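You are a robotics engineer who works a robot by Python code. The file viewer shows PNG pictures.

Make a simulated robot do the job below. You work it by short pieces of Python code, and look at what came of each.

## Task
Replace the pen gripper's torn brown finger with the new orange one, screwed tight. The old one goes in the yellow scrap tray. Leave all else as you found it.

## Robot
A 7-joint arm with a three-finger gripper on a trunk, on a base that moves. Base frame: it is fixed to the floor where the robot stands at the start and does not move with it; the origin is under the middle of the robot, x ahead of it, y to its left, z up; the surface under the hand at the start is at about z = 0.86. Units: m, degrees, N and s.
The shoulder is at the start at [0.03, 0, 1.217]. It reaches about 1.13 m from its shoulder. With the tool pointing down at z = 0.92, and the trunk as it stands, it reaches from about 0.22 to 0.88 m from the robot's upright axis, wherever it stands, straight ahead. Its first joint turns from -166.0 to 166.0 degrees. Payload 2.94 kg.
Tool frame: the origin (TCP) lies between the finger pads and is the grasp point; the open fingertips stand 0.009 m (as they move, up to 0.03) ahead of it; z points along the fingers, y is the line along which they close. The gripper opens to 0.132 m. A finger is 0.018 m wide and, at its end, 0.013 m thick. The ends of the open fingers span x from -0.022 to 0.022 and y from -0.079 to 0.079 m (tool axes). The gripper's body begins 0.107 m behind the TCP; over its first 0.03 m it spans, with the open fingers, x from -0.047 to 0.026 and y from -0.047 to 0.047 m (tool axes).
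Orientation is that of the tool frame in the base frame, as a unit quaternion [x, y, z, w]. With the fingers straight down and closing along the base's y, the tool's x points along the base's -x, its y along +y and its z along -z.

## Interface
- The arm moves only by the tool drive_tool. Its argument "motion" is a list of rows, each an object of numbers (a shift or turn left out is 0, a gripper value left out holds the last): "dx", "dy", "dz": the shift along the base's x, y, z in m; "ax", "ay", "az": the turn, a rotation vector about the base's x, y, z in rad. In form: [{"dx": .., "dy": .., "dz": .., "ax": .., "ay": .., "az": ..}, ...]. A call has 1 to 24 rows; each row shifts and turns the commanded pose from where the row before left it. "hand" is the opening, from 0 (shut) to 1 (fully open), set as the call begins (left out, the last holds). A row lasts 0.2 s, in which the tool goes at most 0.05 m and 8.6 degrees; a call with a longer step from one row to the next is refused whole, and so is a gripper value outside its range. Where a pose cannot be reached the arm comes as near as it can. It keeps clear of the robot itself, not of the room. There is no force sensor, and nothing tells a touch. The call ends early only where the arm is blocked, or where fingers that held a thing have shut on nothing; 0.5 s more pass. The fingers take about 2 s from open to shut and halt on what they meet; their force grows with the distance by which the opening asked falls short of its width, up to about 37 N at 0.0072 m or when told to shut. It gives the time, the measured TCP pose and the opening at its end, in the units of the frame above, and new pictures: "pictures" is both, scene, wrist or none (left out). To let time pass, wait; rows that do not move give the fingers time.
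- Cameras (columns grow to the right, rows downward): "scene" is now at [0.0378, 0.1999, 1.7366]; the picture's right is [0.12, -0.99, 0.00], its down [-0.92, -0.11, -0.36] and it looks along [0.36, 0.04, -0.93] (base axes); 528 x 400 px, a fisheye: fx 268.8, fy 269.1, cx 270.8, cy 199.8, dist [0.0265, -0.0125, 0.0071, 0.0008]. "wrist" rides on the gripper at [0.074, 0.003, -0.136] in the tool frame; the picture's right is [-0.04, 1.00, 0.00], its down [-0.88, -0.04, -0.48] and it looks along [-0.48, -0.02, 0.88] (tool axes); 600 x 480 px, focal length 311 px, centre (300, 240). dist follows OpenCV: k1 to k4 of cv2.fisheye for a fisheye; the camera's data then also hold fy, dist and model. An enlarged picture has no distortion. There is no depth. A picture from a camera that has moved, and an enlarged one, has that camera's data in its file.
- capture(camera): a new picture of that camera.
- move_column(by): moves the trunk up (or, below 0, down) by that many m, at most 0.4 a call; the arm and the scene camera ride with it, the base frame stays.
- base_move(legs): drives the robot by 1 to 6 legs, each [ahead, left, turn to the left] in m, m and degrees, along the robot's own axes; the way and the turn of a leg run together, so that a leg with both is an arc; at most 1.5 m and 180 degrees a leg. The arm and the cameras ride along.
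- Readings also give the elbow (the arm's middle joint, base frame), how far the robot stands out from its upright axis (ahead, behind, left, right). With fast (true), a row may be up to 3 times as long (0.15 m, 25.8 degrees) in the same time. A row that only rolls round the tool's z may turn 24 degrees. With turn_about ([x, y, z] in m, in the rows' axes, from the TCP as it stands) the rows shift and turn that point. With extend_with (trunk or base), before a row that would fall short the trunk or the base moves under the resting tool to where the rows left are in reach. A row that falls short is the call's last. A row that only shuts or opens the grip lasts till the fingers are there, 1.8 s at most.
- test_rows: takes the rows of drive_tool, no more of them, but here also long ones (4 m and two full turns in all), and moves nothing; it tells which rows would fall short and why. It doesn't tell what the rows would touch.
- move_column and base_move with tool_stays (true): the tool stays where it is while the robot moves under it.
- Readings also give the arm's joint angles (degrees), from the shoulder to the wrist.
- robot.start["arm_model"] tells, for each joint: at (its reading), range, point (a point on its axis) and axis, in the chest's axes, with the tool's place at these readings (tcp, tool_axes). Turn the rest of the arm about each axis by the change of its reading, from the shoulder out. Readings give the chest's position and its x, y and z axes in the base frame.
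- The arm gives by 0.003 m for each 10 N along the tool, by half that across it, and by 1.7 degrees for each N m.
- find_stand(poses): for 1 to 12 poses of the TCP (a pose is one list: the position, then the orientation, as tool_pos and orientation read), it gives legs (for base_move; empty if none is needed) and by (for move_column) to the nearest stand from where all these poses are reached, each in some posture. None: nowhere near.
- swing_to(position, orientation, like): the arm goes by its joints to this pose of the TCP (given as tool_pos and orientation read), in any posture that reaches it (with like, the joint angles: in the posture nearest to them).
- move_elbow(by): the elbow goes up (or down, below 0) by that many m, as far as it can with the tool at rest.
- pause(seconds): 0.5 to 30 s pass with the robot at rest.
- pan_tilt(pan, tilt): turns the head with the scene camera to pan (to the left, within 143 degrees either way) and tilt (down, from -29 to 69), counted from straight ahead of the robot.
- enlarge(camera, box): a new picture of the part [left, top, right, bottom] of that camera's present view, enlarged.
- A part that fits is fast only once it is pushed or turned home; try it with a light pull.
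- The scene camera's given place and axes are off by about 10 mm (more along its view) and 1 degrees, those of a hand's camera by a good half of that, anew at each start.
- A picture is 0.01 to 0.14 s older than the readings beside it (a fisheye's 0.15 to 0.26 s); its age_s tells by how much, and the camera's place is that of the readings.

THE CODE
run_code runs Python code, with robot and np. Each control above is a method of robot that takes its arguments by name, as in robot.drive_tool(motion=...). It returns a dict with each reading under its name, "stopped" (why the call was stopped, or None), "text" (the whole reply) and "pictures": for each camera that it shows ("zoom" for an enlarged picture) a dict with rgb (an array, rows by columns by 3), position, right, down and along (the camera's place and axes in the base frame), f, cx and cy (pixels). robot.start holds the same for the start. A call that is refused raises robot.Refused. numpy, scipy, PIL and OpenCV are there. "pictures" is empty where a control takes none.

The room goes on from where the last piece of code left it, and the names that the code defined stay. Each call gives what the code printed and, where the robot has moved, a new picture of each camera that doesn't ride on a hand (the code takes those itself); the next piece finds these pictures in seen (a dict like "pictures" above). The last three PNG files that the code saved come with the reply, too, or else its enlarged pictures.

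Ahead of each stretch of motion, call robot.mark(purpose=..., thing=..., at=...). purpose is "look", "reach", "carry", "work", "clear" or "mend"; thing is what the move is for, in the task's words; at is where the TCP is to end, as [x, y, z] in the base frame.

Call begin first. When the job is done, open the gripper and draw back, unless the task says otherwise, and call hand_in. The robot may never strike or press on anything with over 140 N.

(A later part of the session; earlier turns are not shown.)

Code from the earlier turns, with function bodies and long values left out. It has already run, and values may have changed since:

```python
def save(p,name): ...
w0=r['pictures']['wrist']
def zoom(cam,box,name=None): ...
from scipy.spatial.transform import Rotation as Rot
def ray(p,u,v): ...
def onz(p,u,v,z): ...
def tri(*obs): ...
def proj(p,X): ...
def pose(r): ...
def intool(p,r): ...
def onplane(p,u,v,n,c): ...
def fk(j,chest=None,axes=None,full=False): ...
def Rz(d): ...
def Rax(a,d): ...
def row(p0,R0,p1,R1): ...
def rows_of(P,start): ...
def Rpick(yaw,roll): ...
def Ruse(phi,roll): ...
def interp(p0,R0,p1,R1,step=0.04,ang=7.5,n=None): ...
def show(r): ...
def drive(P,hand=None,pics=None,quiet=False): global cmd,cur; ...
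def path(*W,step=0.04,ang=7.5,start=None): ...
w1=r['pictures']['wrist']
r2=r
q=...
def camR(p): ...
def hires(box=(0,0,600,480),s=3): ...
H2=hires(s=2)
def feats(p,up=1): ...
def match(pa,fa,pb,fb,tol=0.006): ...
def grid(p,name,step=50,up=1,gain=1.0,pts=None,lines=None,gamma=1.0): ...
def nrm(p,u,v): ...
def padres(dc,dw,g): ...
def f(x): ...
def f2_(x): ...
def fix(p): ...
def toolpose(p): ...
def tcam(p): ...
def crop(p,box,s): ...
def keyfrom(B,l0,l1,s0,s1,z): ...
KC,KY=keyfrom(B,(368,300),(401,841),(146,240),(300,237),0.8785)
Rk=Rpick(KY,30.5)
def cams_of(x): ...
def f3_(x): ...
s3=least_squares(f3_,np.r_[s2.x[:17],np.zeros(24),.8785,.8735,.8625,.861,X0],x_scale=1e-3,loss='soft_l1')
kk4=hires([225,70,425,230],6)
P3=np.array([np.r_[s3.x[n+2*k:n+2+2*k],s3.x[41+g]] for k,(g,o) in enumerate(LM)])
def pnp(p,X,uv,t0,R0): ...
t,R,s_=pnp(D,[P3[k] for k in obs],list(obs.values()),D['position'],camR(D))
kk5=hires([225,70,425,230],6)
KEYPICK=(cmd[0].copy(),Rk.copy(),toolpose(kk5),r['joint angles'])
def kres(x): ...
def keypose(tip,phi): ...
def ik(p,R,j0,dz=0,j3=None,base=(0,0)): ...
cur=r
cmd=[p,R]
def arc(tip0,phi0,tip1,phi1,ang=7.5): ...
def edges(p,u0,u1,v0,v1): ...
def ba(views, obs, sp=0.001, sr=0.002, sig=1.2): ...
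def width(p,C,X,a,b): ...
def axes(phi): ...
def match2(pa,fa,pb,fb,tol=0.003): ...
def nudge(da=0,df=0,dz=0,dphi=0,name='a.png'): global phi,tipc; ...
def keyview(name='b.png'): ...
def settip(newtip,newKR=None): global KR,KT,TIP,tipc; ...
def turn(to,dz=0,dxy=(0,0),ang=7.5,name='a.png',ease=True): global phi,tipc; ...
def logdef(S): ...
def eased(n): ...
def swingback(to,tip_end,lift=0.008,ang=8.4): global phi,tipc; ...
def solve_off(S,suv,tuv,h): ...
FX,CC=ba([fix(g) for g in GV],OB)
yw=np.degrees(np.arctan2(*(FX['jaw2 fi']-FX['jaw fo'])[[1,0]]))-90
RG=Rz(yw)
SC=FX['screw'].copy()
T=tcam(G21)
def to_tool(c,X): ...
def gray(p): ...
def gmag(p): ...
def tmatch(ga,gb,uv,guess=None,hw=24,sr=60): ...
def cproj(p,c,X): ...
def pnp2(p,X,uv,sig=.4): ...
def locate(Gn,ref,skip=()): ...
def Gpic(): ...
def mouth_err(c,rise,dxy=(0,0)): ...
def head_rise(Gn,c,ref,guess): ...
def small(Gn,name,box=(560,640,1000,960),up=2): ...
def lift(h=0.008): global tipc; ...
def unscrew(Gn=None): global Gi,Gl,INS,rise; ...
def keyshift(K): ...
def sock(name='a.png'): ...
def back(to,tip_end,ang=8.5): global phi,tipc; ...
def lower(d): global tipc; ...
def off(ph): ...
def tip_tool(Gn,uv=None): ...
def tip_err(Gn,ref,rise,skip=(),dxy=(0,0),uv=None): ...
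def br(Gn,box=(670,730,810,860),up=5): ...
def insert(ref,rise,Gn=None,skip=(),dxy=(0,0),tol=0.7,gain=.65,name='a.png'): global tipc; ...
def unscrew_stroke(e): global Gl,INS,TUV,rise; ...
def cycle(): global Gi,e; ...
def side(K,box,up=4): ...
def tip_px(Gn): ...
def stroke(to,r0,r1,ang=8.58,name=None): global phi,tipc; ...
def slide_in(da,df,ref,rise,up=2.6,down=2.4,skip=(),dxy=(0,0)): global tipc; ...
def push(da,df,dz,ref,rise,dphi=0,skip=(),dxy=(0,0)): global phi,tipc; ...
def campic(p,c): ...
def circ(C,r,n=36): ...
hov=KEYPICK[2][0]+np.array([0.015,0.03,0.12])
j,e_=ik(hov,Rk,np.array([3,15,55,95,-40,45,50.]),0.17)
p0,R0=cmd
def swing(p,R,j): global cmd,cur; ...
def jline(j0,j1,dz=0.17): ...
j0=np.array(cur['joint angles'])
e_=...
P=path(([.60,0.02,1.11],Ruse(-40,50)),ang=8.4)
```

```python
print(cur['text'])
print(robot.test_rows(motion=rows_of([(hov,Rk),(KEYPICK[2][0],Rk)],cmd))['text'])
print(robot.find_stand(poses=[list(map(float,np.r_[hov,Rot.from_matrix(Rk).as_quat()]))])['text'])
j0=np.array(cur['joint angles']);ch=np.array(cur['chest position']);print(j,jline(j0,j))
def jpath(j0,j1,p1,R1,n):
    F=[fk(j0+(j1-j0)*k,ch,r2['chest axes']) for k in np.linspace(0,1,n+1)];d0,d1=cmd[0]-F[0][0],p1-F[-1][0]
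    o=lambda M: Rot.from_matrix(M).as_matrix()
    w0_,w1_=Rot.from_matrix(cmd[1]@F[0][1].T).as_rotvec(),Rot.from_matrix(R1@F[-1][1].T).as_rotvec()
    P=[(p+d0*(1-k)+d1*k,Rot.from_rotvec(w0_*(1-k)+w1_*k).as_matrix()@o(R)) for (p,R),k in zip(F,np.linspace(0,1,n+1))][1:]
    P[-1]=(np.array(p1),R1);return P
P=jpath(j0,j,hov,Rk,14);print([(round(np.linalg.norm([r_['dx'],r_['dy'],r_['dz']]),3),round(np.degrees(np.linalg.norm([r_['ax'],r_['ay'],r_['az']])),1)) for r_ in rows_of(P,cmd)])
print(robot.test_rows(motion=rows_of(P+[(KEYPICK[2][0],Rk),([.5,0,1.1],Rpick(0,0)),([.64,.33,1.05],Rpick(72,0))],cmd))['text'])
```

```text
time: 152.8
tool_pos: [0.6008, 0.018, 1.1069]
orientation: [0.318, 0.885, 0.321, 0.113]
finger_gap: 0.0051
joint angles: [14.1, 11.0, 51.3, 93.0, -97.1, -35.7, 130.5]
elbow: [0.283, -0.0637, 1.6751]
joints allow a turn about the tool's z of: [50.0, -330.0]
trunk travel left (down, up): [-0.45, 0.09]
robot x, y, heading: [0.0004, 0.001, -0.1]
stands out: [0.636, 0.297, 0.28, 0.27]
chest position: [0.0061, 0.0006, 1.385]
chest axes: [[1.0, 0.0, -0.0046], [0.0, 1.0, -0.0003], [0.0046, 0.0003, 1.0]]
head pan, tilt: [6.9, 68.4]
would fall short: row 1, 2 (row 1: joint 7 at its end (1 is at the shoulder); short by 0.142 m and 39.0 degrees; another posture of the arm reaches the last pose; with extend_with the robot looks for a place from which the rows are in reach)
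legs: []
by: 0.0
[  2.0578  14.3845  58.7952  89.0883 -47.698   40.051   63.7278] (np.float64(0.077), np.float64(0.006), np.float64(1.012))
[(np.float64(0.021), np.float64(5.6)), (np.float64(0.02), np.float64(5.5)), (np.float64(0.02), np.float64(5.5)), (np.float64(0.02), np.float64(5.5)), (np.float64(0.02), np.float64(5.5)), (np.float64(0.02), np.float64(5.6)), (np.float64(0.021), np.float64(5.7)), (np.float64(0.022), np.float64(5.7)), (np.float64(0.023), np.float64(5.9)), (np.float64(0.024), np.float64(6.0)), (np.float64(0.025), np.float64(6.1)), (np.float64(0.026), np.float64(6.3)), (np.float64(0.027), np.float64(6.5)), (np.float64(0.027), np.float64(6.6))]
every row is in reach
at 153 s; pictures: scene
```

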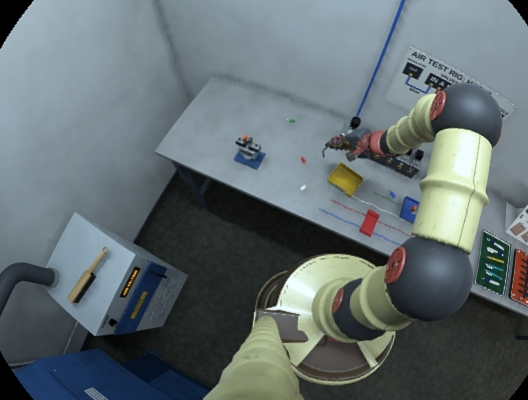

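```python
P=jpath(j0,j,hov,Rk,14);drive(P)
assert cur['joint angles'][5]>0
P=path((KEYPICK[2][0]-Rk[:,2]*.004+[0,0,.04],Rk,.035),(KEYPICK[2][0]-Rk[:,2]*.004+[0,0,.015],Rk,.013))
drive(P+P[-1:])
kk7=hires([225,70,425,310],6);q=dict(kk7);q['rgb']=q['rgb'][:960];grid(q,'a.png',gamma=.7);keyshift(kk7)
```

```text
t 156.1 pos [0.422, -0.1429, 1.0139] gap 0.0051 J [2.3, 37.0, 20.0, 115.2, -58.1, 34.0, 76.6] stop None
   err mm [-0.4841  0.103  -4.1147] deg [-0.0563  0.4851 -0.1314]
t 157.5 pos [0.4097, -0.1703, 0.9123] gap 0.0051 J [6.2, 46.1, 29.0, 104.8, -72.9, 30.6, 89.4] stop None
   err mm [ 1.4318  0.8304 -4.1612] deg [-0.0563  0.4851 -0.1314]
   key shift px: 5 [  0.1 -15.2] end [ -0.3 -10.9] bend [  0.8 -10.7] 0.81 0.95 0.85
at 158 s; pictures: scene, a.png
```

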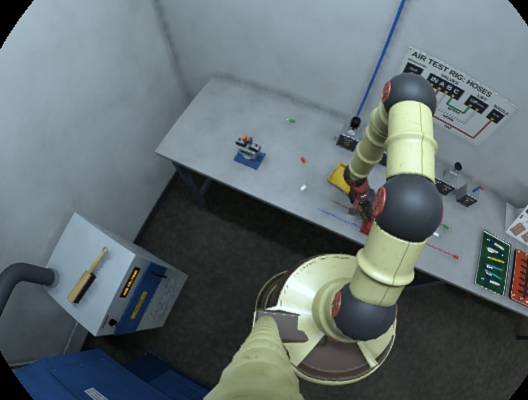

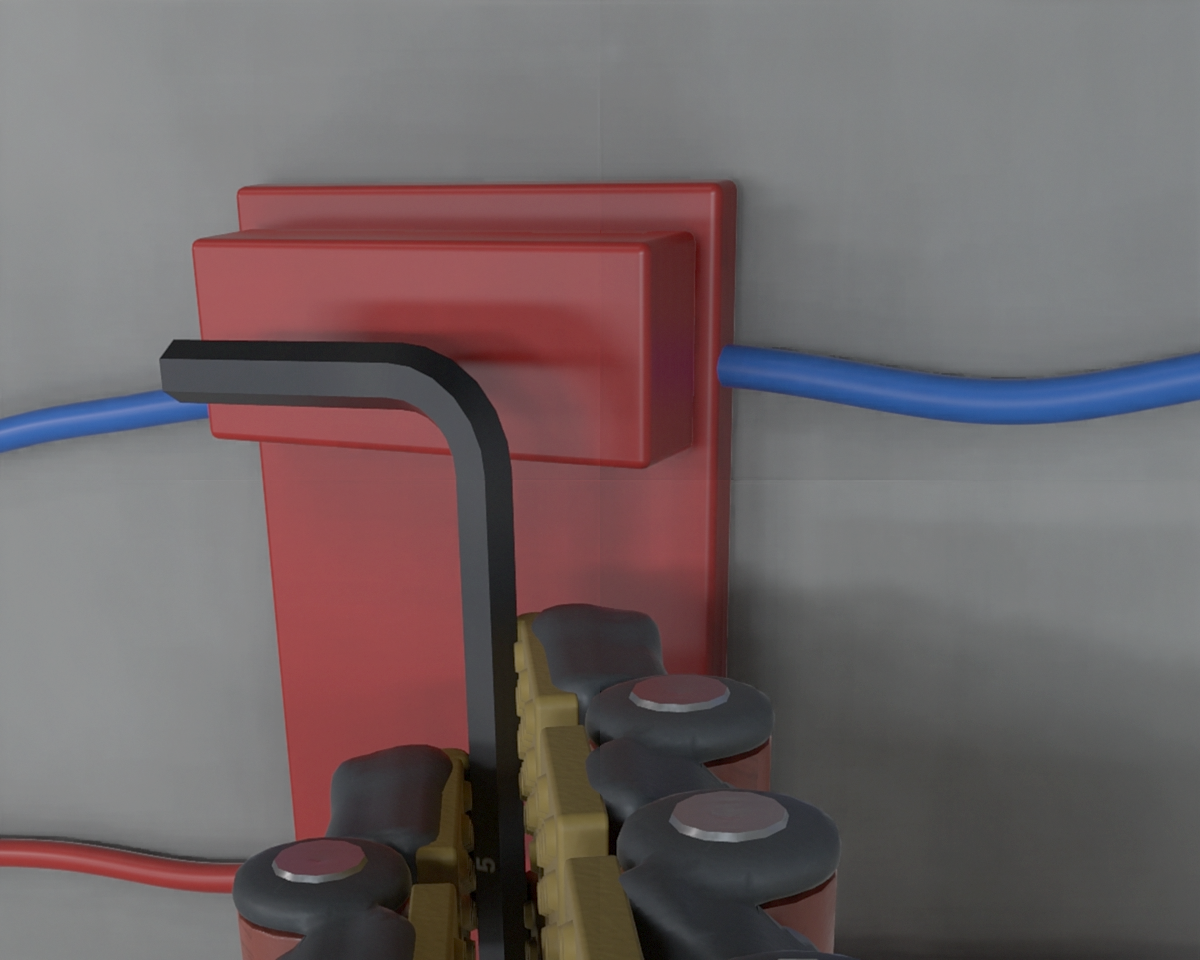

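```python
RESTUV={7:(586,278),8:(591,508),9:(112,268),12:(663,203),13:(162,209)}
def rest_cam(K):
    ga,gb=gmag(kk4),gmag(K);D=fix(K);X=[];U=[]
    for P_ in RESTX:
        u,s=tmatch(ga,gb,cproj(kk4,c4,P_),proj(D,P_),hw=22,sr=40)
        if s>.6: X.append(P_);U.append(u)
    c,e=pnp2(K,X,U);print('   rest tracked',len(X),round(e,2));return c
c4,_=pnp2(kk4,[P3[k] for k in RESTUV],list(RESTUV.values()),sig=1.5)
RESTX=[P3[k] for k in RESTUV]+[onz(campic(kk4,c4),137,474,s3.x[42]),onz(campic(kk4,c4),644,480,s3.x[43]),onz(campic(kk4,c4),675,400,s3.x[43])]
def cam2tool(c):
    R=c[1]@camR(T).T;return c[0]-R@T['position'],R
t5,R5=cam2tool(rest_cam(kk5));t7,R7=cam2tool(rest_cam(kk7));print(t5,t7,np.degrees(Rot.from_matrix(R7@R5.T).as_rotvec()))
Rfix=Rot.from_rotvec(np.radians([-0.05,0.45,-0.1])).as_matrix()
cmd=[t7.copy(),Rfix@Rk]
KSHIFT=Rz(KY)@[0,.004,0]
tgt=t5-Rk[:,2]*.004+KSHIFT+[0,0,0.0];print((tgt-t7)*1e3)
robot.mark(purpose='carry',thing='hex key back to its rest',at=tgt.tolist())
drive(path((tgt+[0,0,.003],Rk,.005),(tgt,Rk,.002)))
robot.mark(purpose='clear',thing='hex key',at=(tgt-Rk[:,2]*.04).tolist())
drive([(tgt,Rk)],hand=0.016/0.132)
kk8=hires([225,70,425,230],6);grid(kk8,'a.png',gamma=.7);print((cam2tool(rest_cam(kk8))[0]-tgt)*1e3)
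```

```text
rest tracked 8 0.12
   rest tracked 8 0.09
[ 0.408  -0.1713  0.898 ] [ 0.4108 -0.1688  0.9131] [-0.0234  0.3651  0.0139]
[ -0.4117   3.1163 -11.6366]
t 159.4 pos [0.4101, -0.1701, 0.9018] gap 0.0051 J [6.1, 46.8, 30.3, 103.5, -74.7, 30.0, 91.7] stop None
   err mm [-0.2465 -4.4045  0.3444] deg [ 0.1029  0.0019 -0.0033]
t 160.4 pos [0.4092, -0.1697, 0.901] gap 0.0163 J [6.0, 46.9, 30.2, 103.4, -74.5, 30.1, 91.5] stop None
   err mm [-1.1465 -4.0045 -0.4556] deg [ 0.1029  0.0019 -0.0033]
   rest tracked 8 0.12
[-0.1222 -1.2026  0.12  ]
at 160 s; pictures: scene, a.png
```

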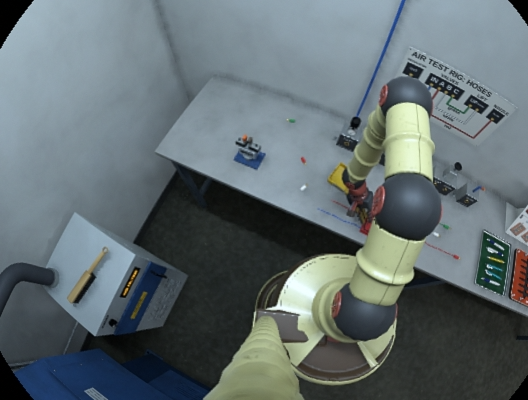

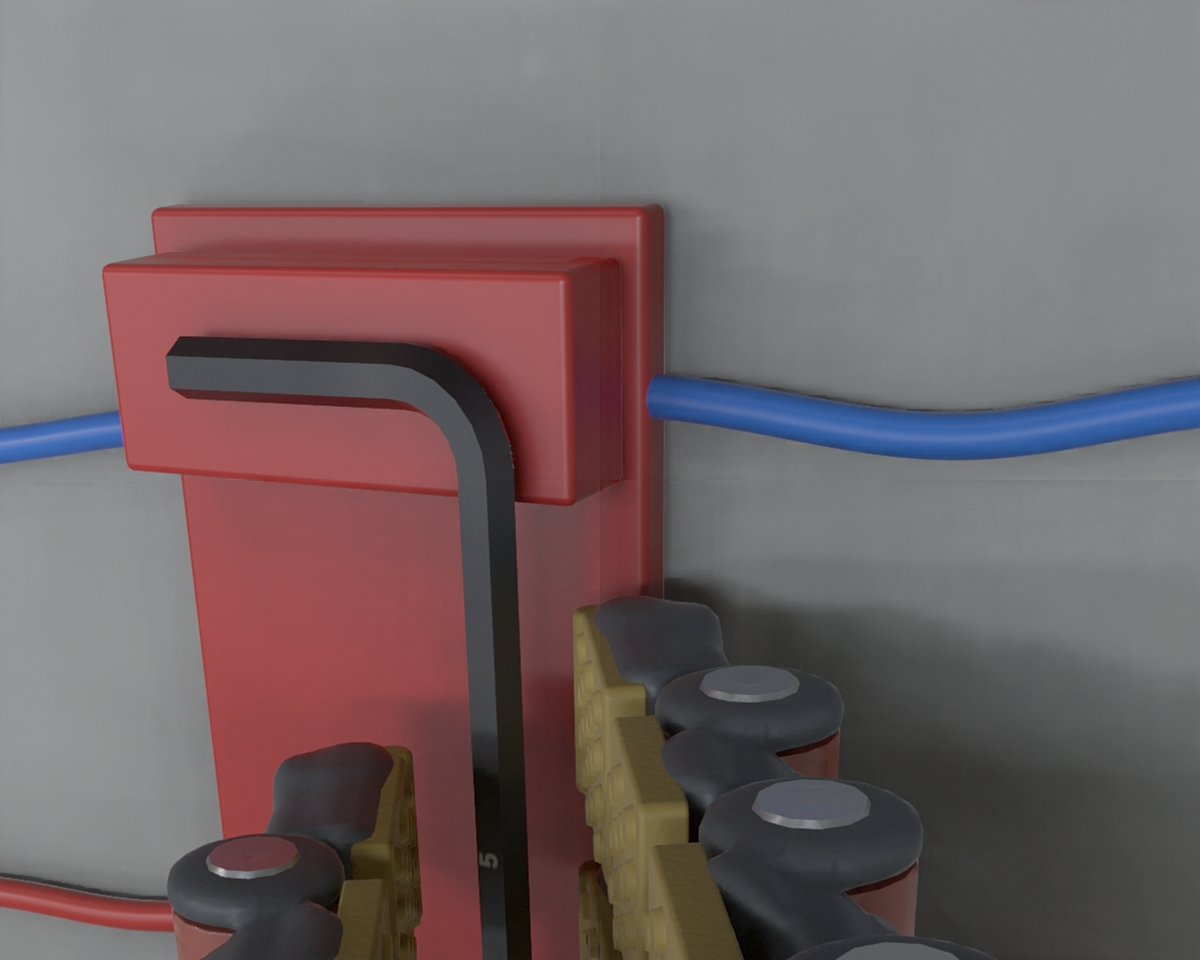

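```python
cmd[0]=cmd[0]+np.array([-.7,-3.5,0])*1e-3
PSI=yw+90;RF=Rpick(PSI,0)
def W(x,y,z): return SC+RG@np.array([x,y,z])*1e-3
pF=W(0,19.7,47.5)
robot.mark(purpose='reach',thing='torn brown finger',at=pF.tolist())
p0=cmd[0];drive(path((p0-Rk[:,2]*.012,Rk,.012),(p0-Rk[:,2]*.04+[0,0,.01],Rk,.04)),quiet=True)
P=path(([.49,0.02,1.07],Rpick(15,12)),(pF+[-.015,-.04,.075],Rpick(64,0)),(pF+[0,0,.045],RF,.02),(pF+[0,0,.03],RF,.008),ang=8.4,step=.045)
t=robot.test_rows(motion=rows_of(P,cmd))['text'];print(t,len(P));assert 'every row' in t
r=drive(P+P[-1:],hand=.036/.132,pics='wrist');save(r['pictures']['wrist'],'b.png')
J1=hires([205,100,405,260],6);grid(fix(J1),'a.png',gamma=.7,pts=[FX[k] for k in FX])
```

```text
every row is in reach 17
t 165.8 pos [0.6384, 0.3338, 1.0617] gap 0.036 J [-28.6, 54.3, -2.0, 86.8, 0.4, 40.6, -43.2] stop None
   err mm [-1.932  -0.316  -0.2839] deg [ 0.0516  0.3199 -0.2442]
at 166 s; pictures: scene, b.png, a.png
```

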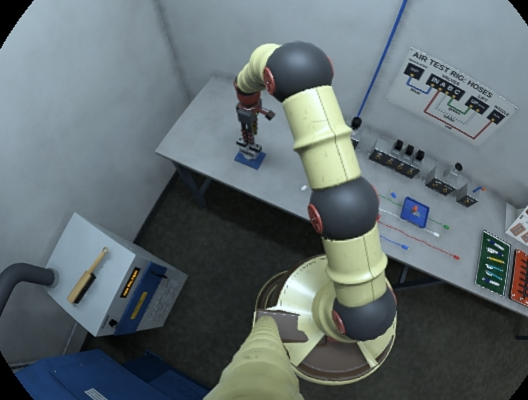

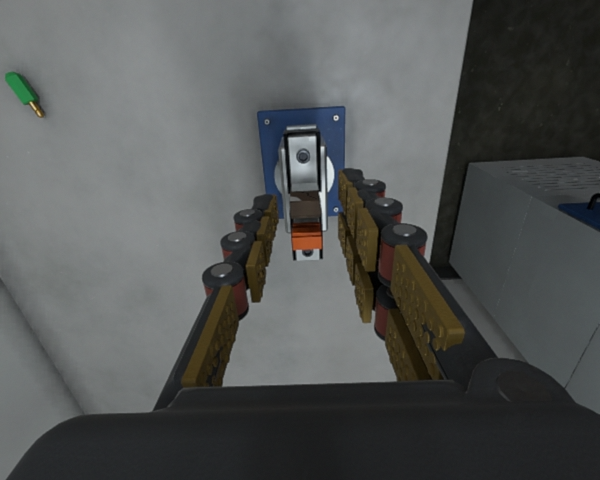

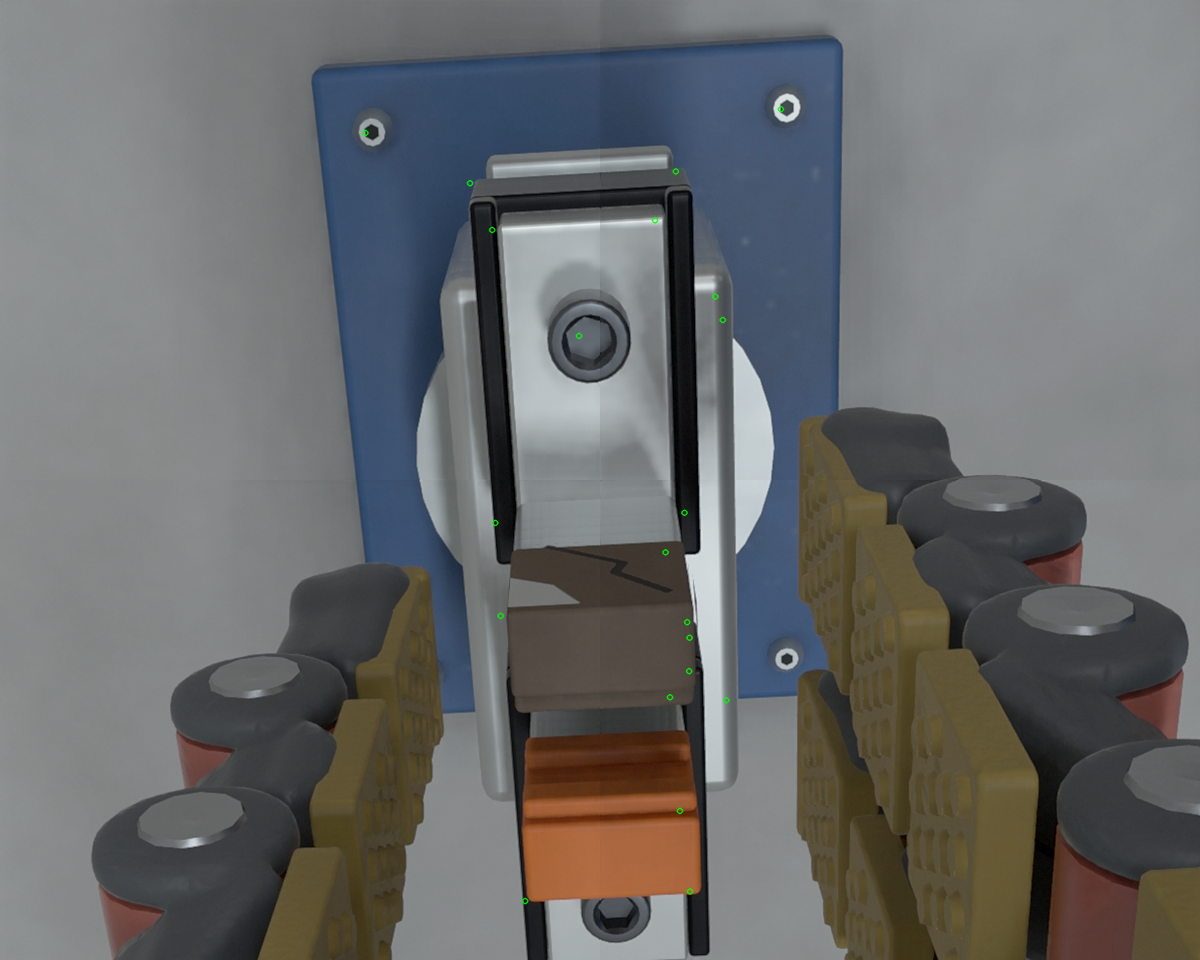

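```python
uv={'bolt br':(372,132),'bolt fr':(787,108),'foot bo':(502,230),'foot fo':(663,220),'jaw bo':(478,181),'jaw fo':(683,169),'or tfo':(699,891),'or tbo':(531,899)}
cJ,e_=pnp2(J1,[FX[k] for k in uv]+[W(0,0,4)],list(uv.values())+[(590,341)],sig=1.2);tJ,RJ=cam2tool(cJ)
print(e_,RG.T@(tJ-SC)*1e3,np.degrees(Rot.from_matrix(RJ@RF.T).as_rotvec()))
JP=campic(J1,cJ)
JAWX=[onz(JP,*u,SC[2]+z*1e-3) for u,z in[((372,132),-109.7),((787,108),-109.3),((787,659),-109.5),((473,203),-11),((691,190),-11),((488,157),-29),((670,147),-29),((699,891),32.8),((531,899),32.8),((498,561),-11),((698,551),-11)]]
for X in JAWX: print((RG.T@(X-SC)*1e3).round(1))
def jaw_cam(K):
    ga,gb=gmag(J1),gmag(K);D=fix(K);X=[];U=[]
    for P_ in JAWX:
        u,s=tmatch(ga,gb,cproj(J1,cJ,P_),proj(D,P_),hw=20,sr=35)
        if s>.7: X.append(P_);U.append(u)
    c,e=pnp2(K,X,U);print('   jaw tracked',len(X),round(e,2));return c
cmd=[tJ.copy()+np.array([.0003,0,0]),Rot.from_rotvec(np.radians([0.05,0.25,-0.15])).as_matrix()@RF]
drive(path((pF+[0,0,.018],RF,.012),(pF+[0,0,.004],RF,.014),(pF,RF,.004)))
J2=hires([205,80,405,240],6);grid(J2,'a.png',gamma=.7);t_,R_=cam2tool(jaw_cam(J2));print(RG.T@(t_-SC)*1e3,np.degrees(Rot.from_matrix(R_@RF.T).as_rotvec()))
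zoom('scene',[226,122,270,166],'b.png');
```

```text
0.7536204592017776 [-1.4213 19.7245 77.9986] [ 0.1511  0.2031 -0.0488]
[  34.7   -9.7 -109.7]
[ -34.6   -9.8 -109.3]
[ -34.8   89.2 -109.5]
[ 13.  -13.7 -11. ]
[-13.1 -13.8 -11. ]
[ 11.7 -16.2 -29. ]
[-11.5 -16.2 -29. ]
[-9.9 57.2 32.8]
[ 9.7 57.3 32.8]
[ 13.2  31.3 -11. ]
[-13.   31.4 -11. ]
t 167.0 pos [0.6406, 0.3346, 1.0316] gap 0.036 J [-28.7, 56.6, -1.0, 85.6, 0.1, 38.2, -43.5] stop None
   err mm [ 0.268   0.484  -0.3839] deg [-0.0258 -0.16    0.3286]
   jaw tracked 7 0.08
[ 0.1096 20.4845 47.9772] [ 0.0776 -0.1901  0.4098]
at 167 s; pictures: scene, a.png, b.png
```

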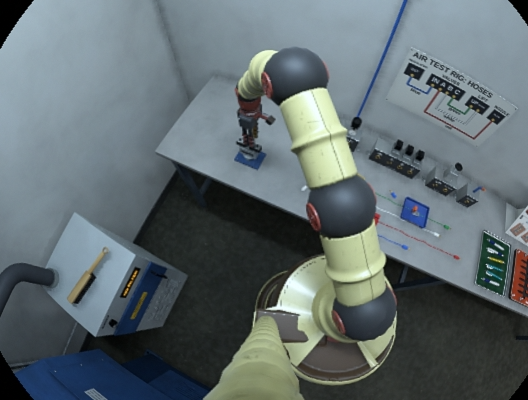

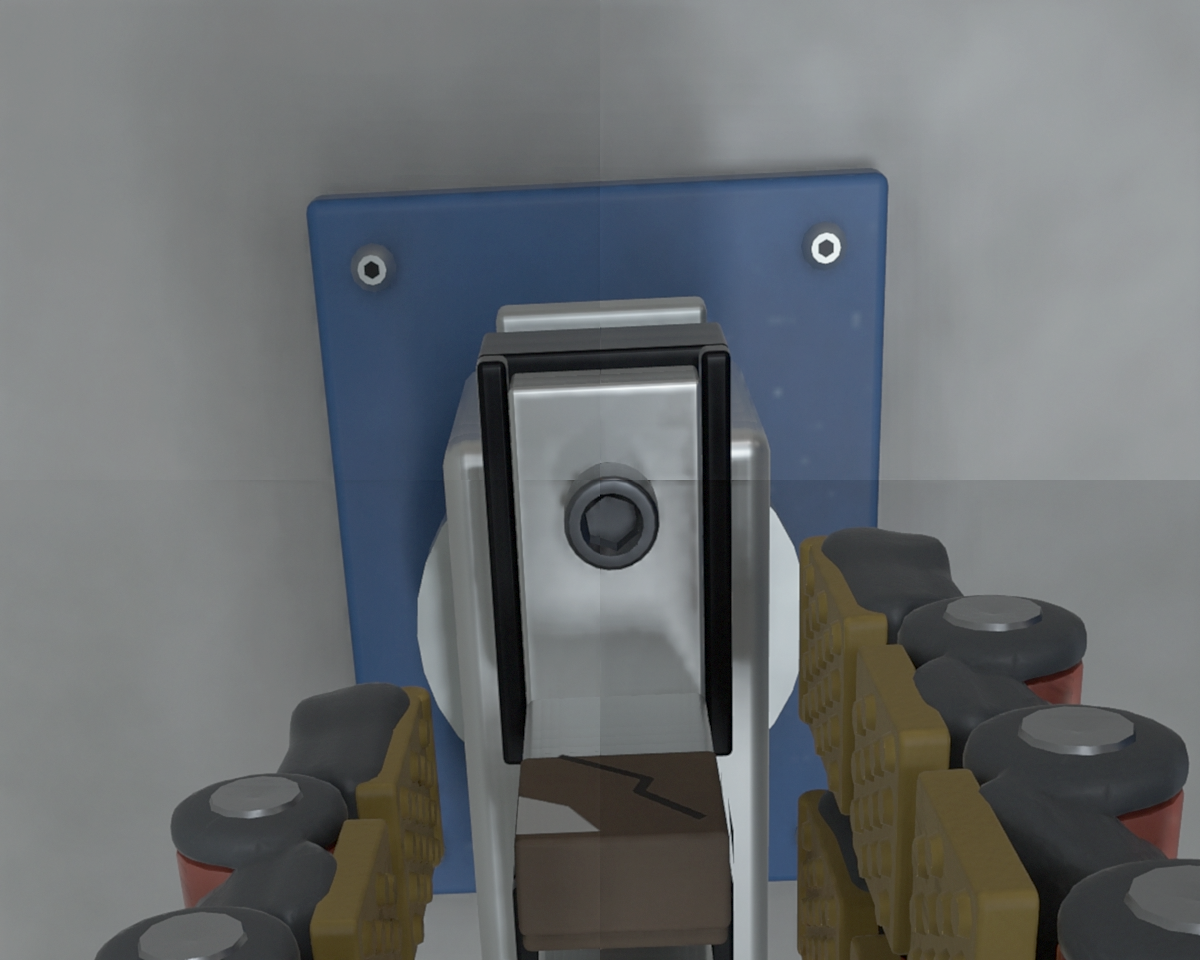

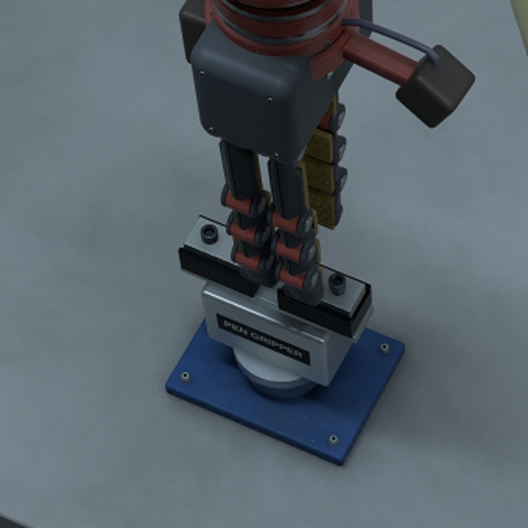

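```python
p=cmd[0]+RG@[0,-.0006,0]
drive([(p,RF)]*4,hand=.016/.132)
J3=hires([205,80,405,240],6);t_,R_=cam2tool(jaw_cam(J3));print(RG.T@(t_-SC)*1e3);OLDGRIP=(t_,R_)
robot.mark(purpose='carry',thing='torn brown finger to the scrap tray',at=[.58,-.08,.925])
drive([(p+[0,0,z],RF) for z in(.002,.005,.005)])
J4=hires([205,80,405,240],6);t_,R_=cam2tool(jaw_cam(J4));print(RG.T@(t_-SC)*1e3)
def pair(A,B,box,name='a.png',gamma=.7,up=1):
    q=dict(A);q['rgb']=np.hstack([k['rgb'][box[1]:box[3],box[0]:box[2]] for k in(A,B)]);grid(q,name,gamma=gamma,up=up)
pair(J3,J4,(380,260,880,960))
```

```text
t 168.8 pos [0.64, 0.3327, 1.0314] gap 0.0206 J [-28.6, 56.7, -1.0, 85.5, 0.0, 38.4, -43.5] stop None
   err mm [-0.1436 -0.8464 -0.5839] deg [0.     0.     0.3286]
   jaw tracked 6 0.06
[ 0.5234 19.7876 48.1511]
t 169.7 pos [0.6401, 0.333, 1.0373] gap 0.0206 J [-28.6, 56.1, -1.0, 85.8, 0.0, 38.7, -43.4] stop None
   err mm [-0.0436 -0.5464  0.3161] deg [-0.0929 -0.0671  0.3286]
   jaw tracked 6 0.03
[ 0.2827 19.45   53.3705]
at 170 s; pictures: scene, a.png
```

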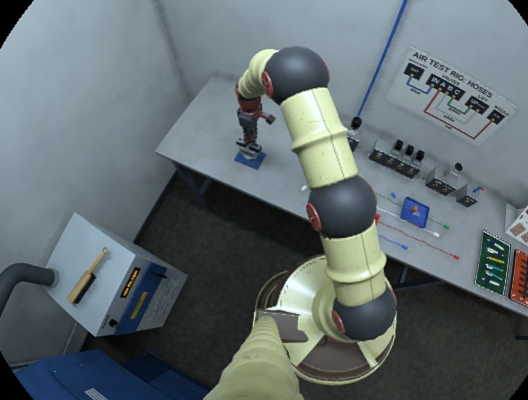

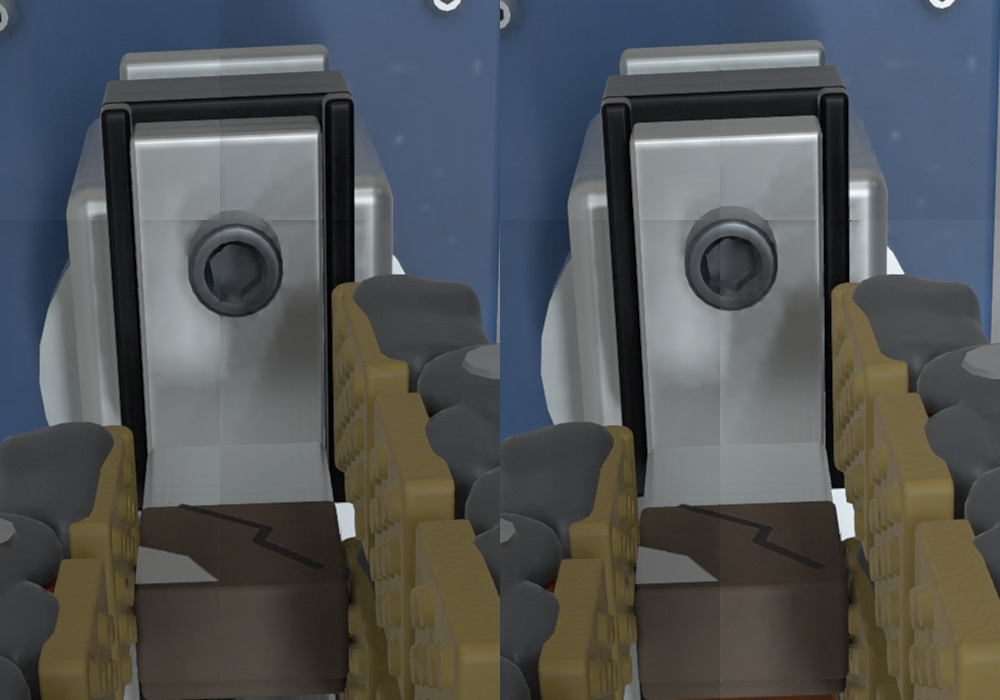

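```python
print(tri((fix(w0),253,169),(fix(H2),1101,540)),tri((fix(w0),222,229),(fix(H2),988,704)),tri((fix(w0),140,190),(fix(w1),266,249)))
TR=np.array([onz(fix(w0),*u,.887) for u in[(164,123),(253,169),(222,229),(140,190)]]);TC=TR.mean(0);print(TR,TC)
# TCP is 62 mm above the foot's underside; tray floor about 0.864
pS=np.r_[TC[:2]+(RG@[0,.015,0])[:2],.864+.0622]
robot.mark(purpose='carry',thing='torn brown finger to the scrap tray',at=pS.tolist())
p=cmd[0]
P=path((p+[0,0,.012],RF,.006),(p+RG@[0,-.012,.022],RF,.02),(p+RG@[0,-.06,.026],RF,.03),(pS+RG@[0,.03,.085],RF,.042),(pS+[0,0,.045],RF,.025),(pS+[0,0,.025],RF,.012))
r=drive(P,pics='wrist');save(r['pictures']['wrist'],'b.png');Y1=hires([150,0,450,320],4);grid(Y1,'a.png',gamma=.7);HY1=hires(s=2)
jawfree=zoom('scene',[226,122,270,166]);grid(jawfree,'c.png',gamma=.6,up=2)
```

```text
(array([ 0.5694, -0.0022,  0.8885]), [0.0015, 0.0015]) (array([ 0.6571, -0.0596,  0.8882]), [0.0007, 0.0007]) (array([ 0.5906, -0.1647,  0.8881]), [0.0006, 0.0006])
[[ 0.5039 -0.1075  0.887 ]
 [ 0.5687 -0.0013  0.887 ]
 [ 0.6572 -0.0593  0.887 ]
 [ 0.5905 -0.1647  0.887 ]] [ 0.5801 -0.0832  0.887 ]
t 174.1 pos [0.5842, -0.0694, 0.95] gap 0.0206 J [7.2, 49.3, 12.2, 100.8, 0.2, 17.3, -79.4] stop None
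   err mm [-0.5819 -0.436  -1.2   ] deg [0.     0.     0.3286]
at 174 s; pictures: scene, b.png, a.png, c.png
```

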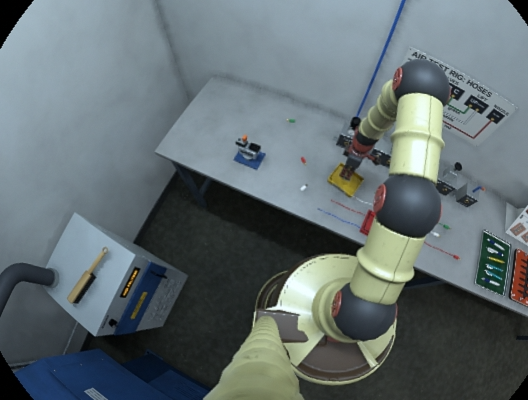

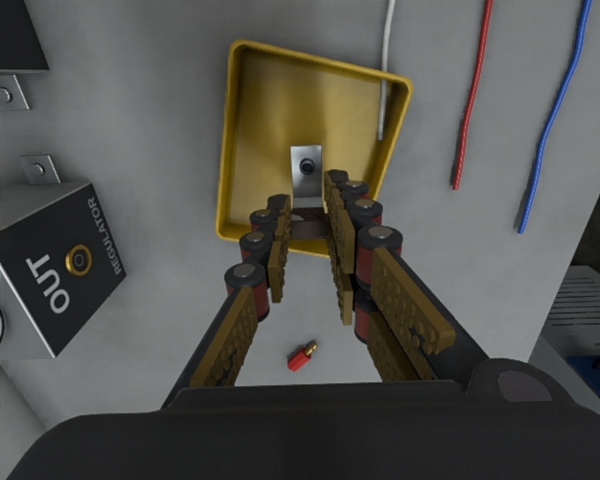

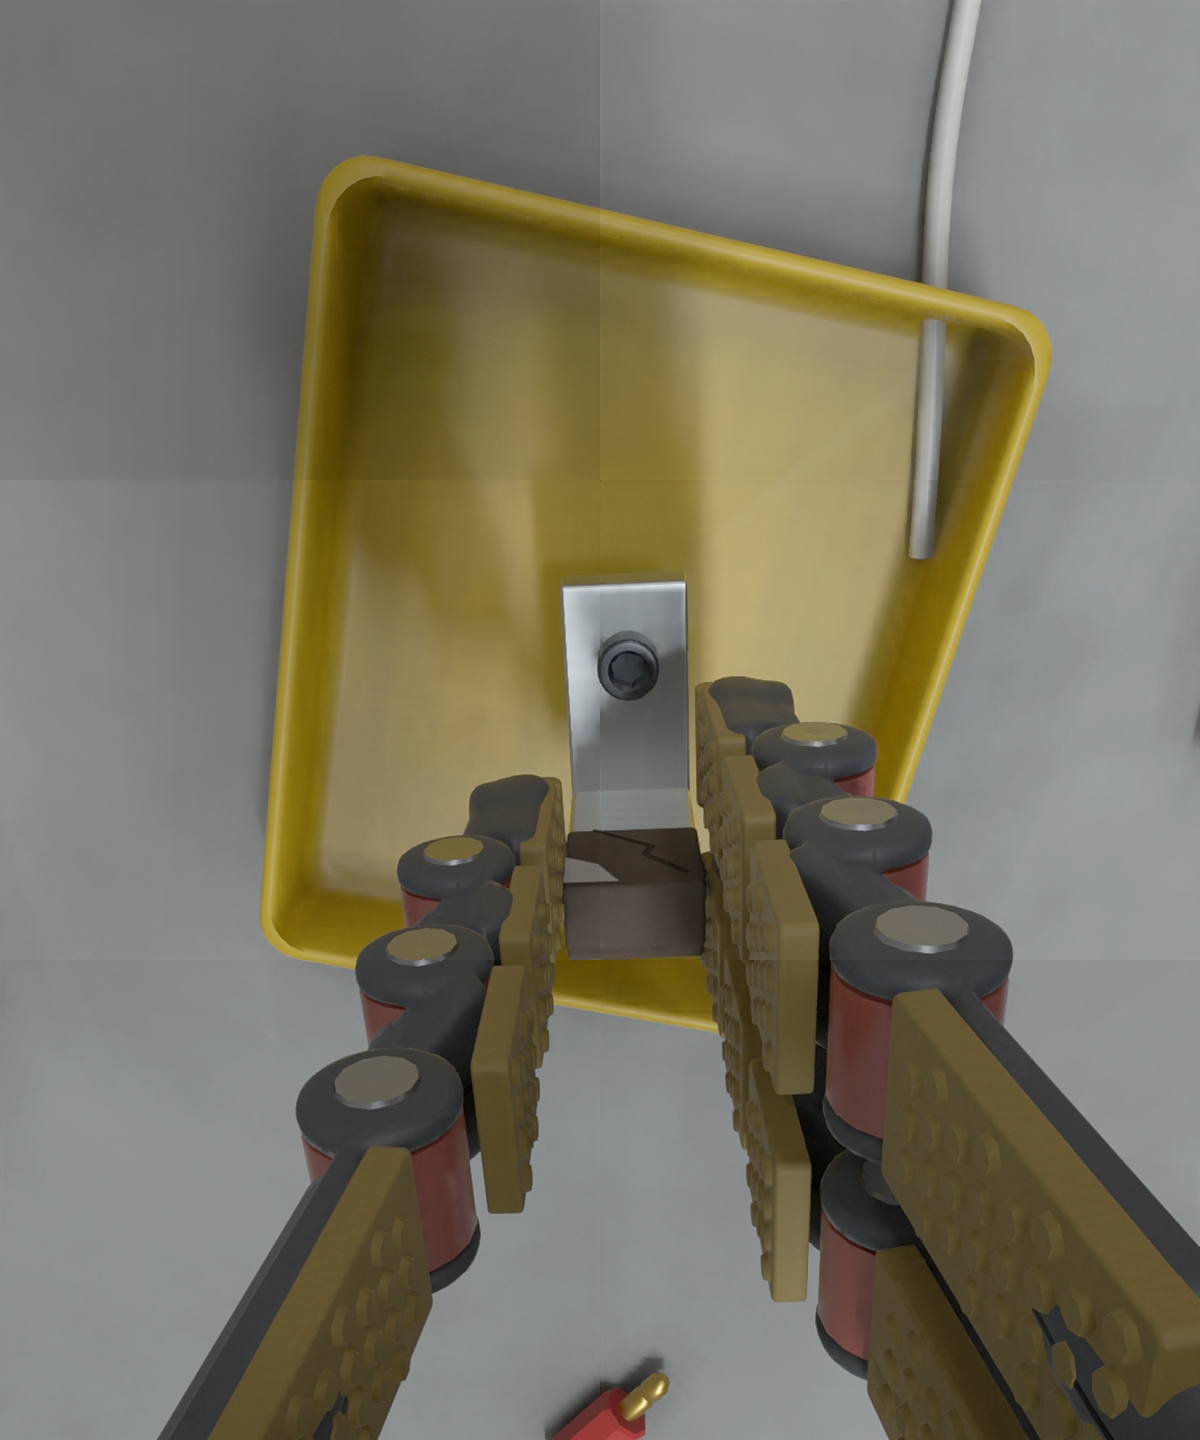

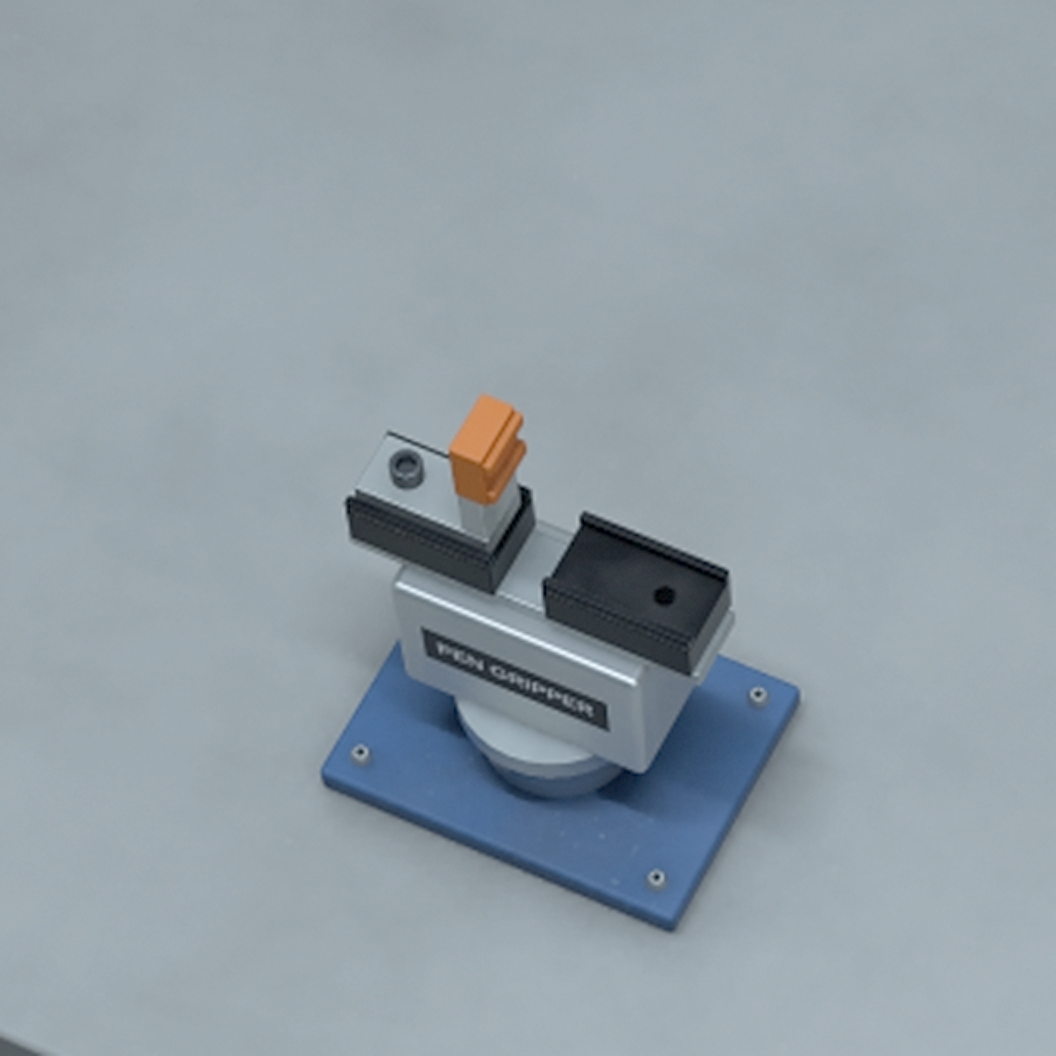

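```python
def Jpic(): return hires([205,80,405,240],6)
Y2=Jpic()
def held_state(K,Kref,pts):
    ga,gb=gmag(Kref),gmag(K);out=[]
    for u,hw in pts:
        v,s=tmatch(ga,gb,u,hw=hw,sr=30);out.append(None if v is None else (v-u).round(1))
    return out
HP=[((612,521),52),((515,401),14),((700,395),14),((620,845),40)]
print(held_state(J3,Y2,HP))
drive(path((pS+[0,0,.008],RF,.009),(pS+[0,0,.001],RF,.0025)))
Y3=Jpic();print(held_state(Y3,Y2,HP));pair(Y2,Y3,(380,260,880,960))
```

```text
[array([2.8, 5.4]), array([-5. , -0.6]), array([  7.9, -14.9]), array([ 0.2, -0.3])]
t 175.5 pos [0.5836, -0.0682, 0.9266] gap 0.0206 J [7.1, 51.8, 12.9, 99.0, 0.2, 15.9, -79.4] stop None
   err mm [-1.1819  0.764  -0.6   ] deg [0.     0.     0.3286]
[array([-1.9, 13.1]), array([-0. ,  0.2]), array([ 0.1, -0. ]), array([-0.,  0.])]
at 176 s; pictures: scene, a.png
```

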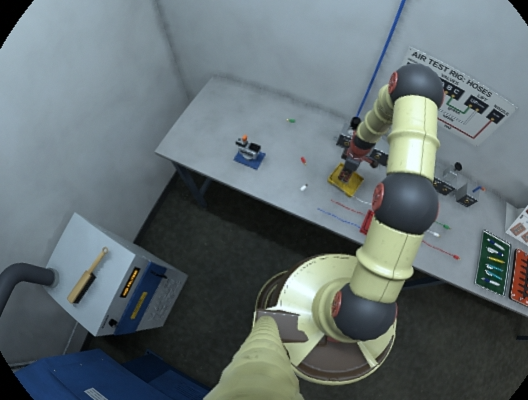

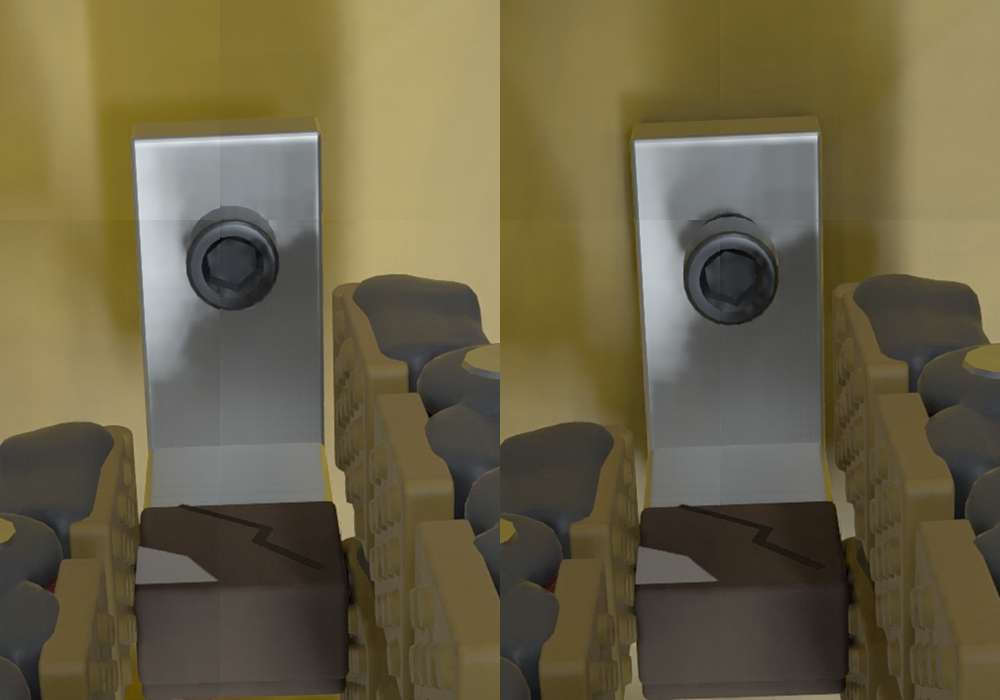

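```python
p=cmd[0]-[0,0,.0007];drive([(p,RF)],quiet=True)
OLD=p-RG@np.array([.5,19.8,48.15])*1e-3   # model origin (tight screw top) of the old finger in the tray
robot.mark(purpose='clear',thing='torn brown finger',at=(p+[0,0,.022]).tolist())
drive([(p,RF)],hand=.03/.132);Y4=Jpic();print(held_state(Y4,Y2,HP))
RS=Rpick(PSI+26,0)
def screwgrip(O,R): return O+[0,0,(-6+2+29.5)*1e-3]-R[:,1]*.00115
pG=screwgrip(OLD,RS)
robot.mark(purpose='reach',thing='screw',at=pG.tolist())
P=path((p+[0,0,.021],RF,.011),(pG+[0,0,.044],RS),ang=7);drive(P+P[-1:])
Y5=hires([205,120,405,280],6)
FM={'bo':(9.62,-11.47,-6.09),'fo':(-9.55,-11.53,-6.08),'tbo':(9.75,21.73,32.75),'tfo':(-9.75,21.73,32.75),'tbi':(9.75,31.4,32.75),'tfi':(-9.75,31.4,32.75),'screw':(0,0,4)}
grid(fix(Y5),'a.png',gamma=.7,pts=[OLD+RG@np.array(v)*1e-3 for v in FM.values()])
```

```text
t 177.3 pos [0.5847, -0.0691, 0.9253] gap 0.0295 J [7.2, 51.9, 12.9, 98.9, 0.2, 16.0, -79.5] stop None
   err mm [-0.0819 -0.136  -1.2   ] deg [0.     0.     0.3286]
[array([-0.8, 20.2]), array([-0.9,  0.1]), array([-0.8,  0. ]), array([ 0.9, -0.2])]
t 179.0 pos [0.5787, -0.0865, 0.9475] gap 0.0295 J [9.1, 48.9, 13.4, 100.3, 0.2, 17.3, -107.2] stop None
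   err mm [-0.5273  0.9508 -0.35  ] deg [0.0754 0.0863 0.3345]
at 179 s; pictures: scene, a.png
```

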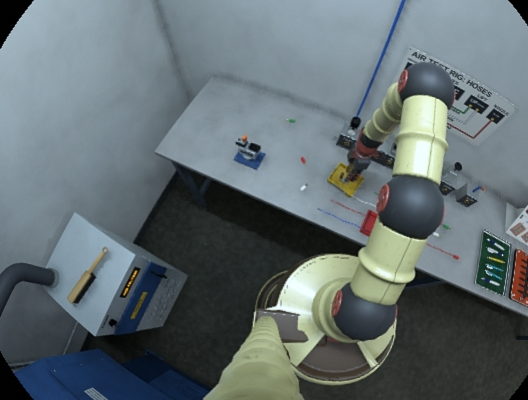

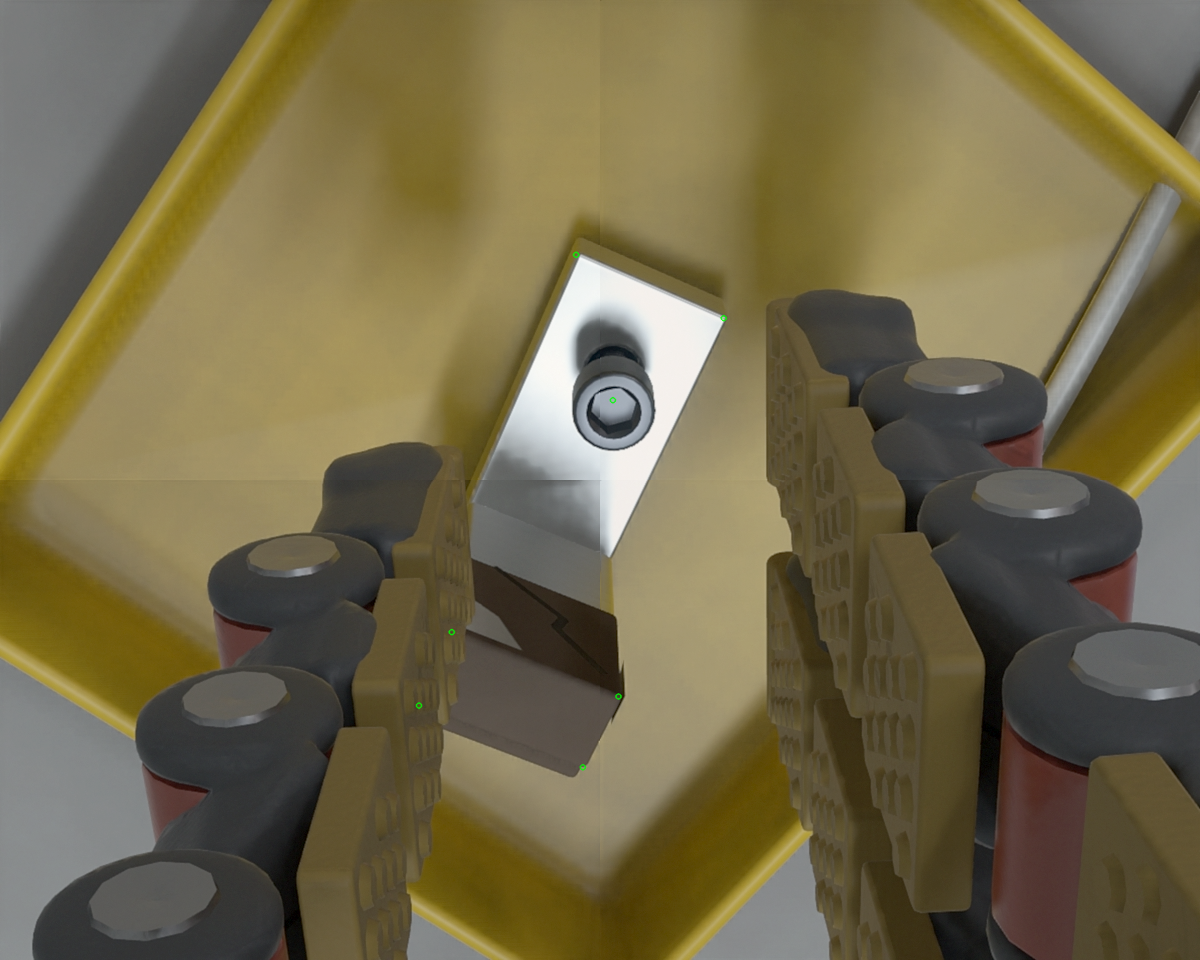

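```python
D=fix(Y5);d1=onz(D,580,256,OLD[2]-.006)-(OLD+RG@np.array(FM['bo'])*1e-3);d2=onz(D,724,319,OLD[2]-.006)-(OLD+RG@np.array(FM['fo'])*1e-3);dh=onz(D,614,412,OLD[2]+.004)-OLD;print(d1*1e3,d2*1e3,dh*1e3,(toolpose(Y5)[0]-cmd[0])*1e3)
TT=tcam(Y5);h_t=onplane(TT,614,412,[0,0,1],.044+.0295-.008);print('head in tool',h_t)
pG2=pG+RS@np.array([h_t[0],h_t[1]-.00115,0])*.6
drive(path((pG2+[0,0,.038],RS,.006),(pG2+[0,0,.014],RS,.012),(pG2+[0,0,.010],RS,.004)),hand=.017/.132)
Y6=hires([205,120,405,280],6);grid(fix(Y6),'a.png',gamma=.7,pts=[OLD+RG@np.array(v)*1e-3 for v in FM.values()])
zoom('scene',[326,152,370,196],'b.png');
```

```text
[-0.4616  0.0722  0.09  ] [-0.0324  0.0741  0.08  ] [-0.2731  1.4053  4.    ] [-0.9355  1.0251 -0.2511]
head in tool [-0.0003  0.0003  0.0655]
t 180.4 pos [0.5784, -0.0869, 0.913] gap 0.0166 J [9.2, 52.5, 14.3, 97.6, 0.1, 15.4, -107.2] stop None
   err mm [-1.3217  0.3128 -0.85  ] deg [0.0645 0.2479 0.3345]
at 180 s; pictures: scene, a.png, b.png
```

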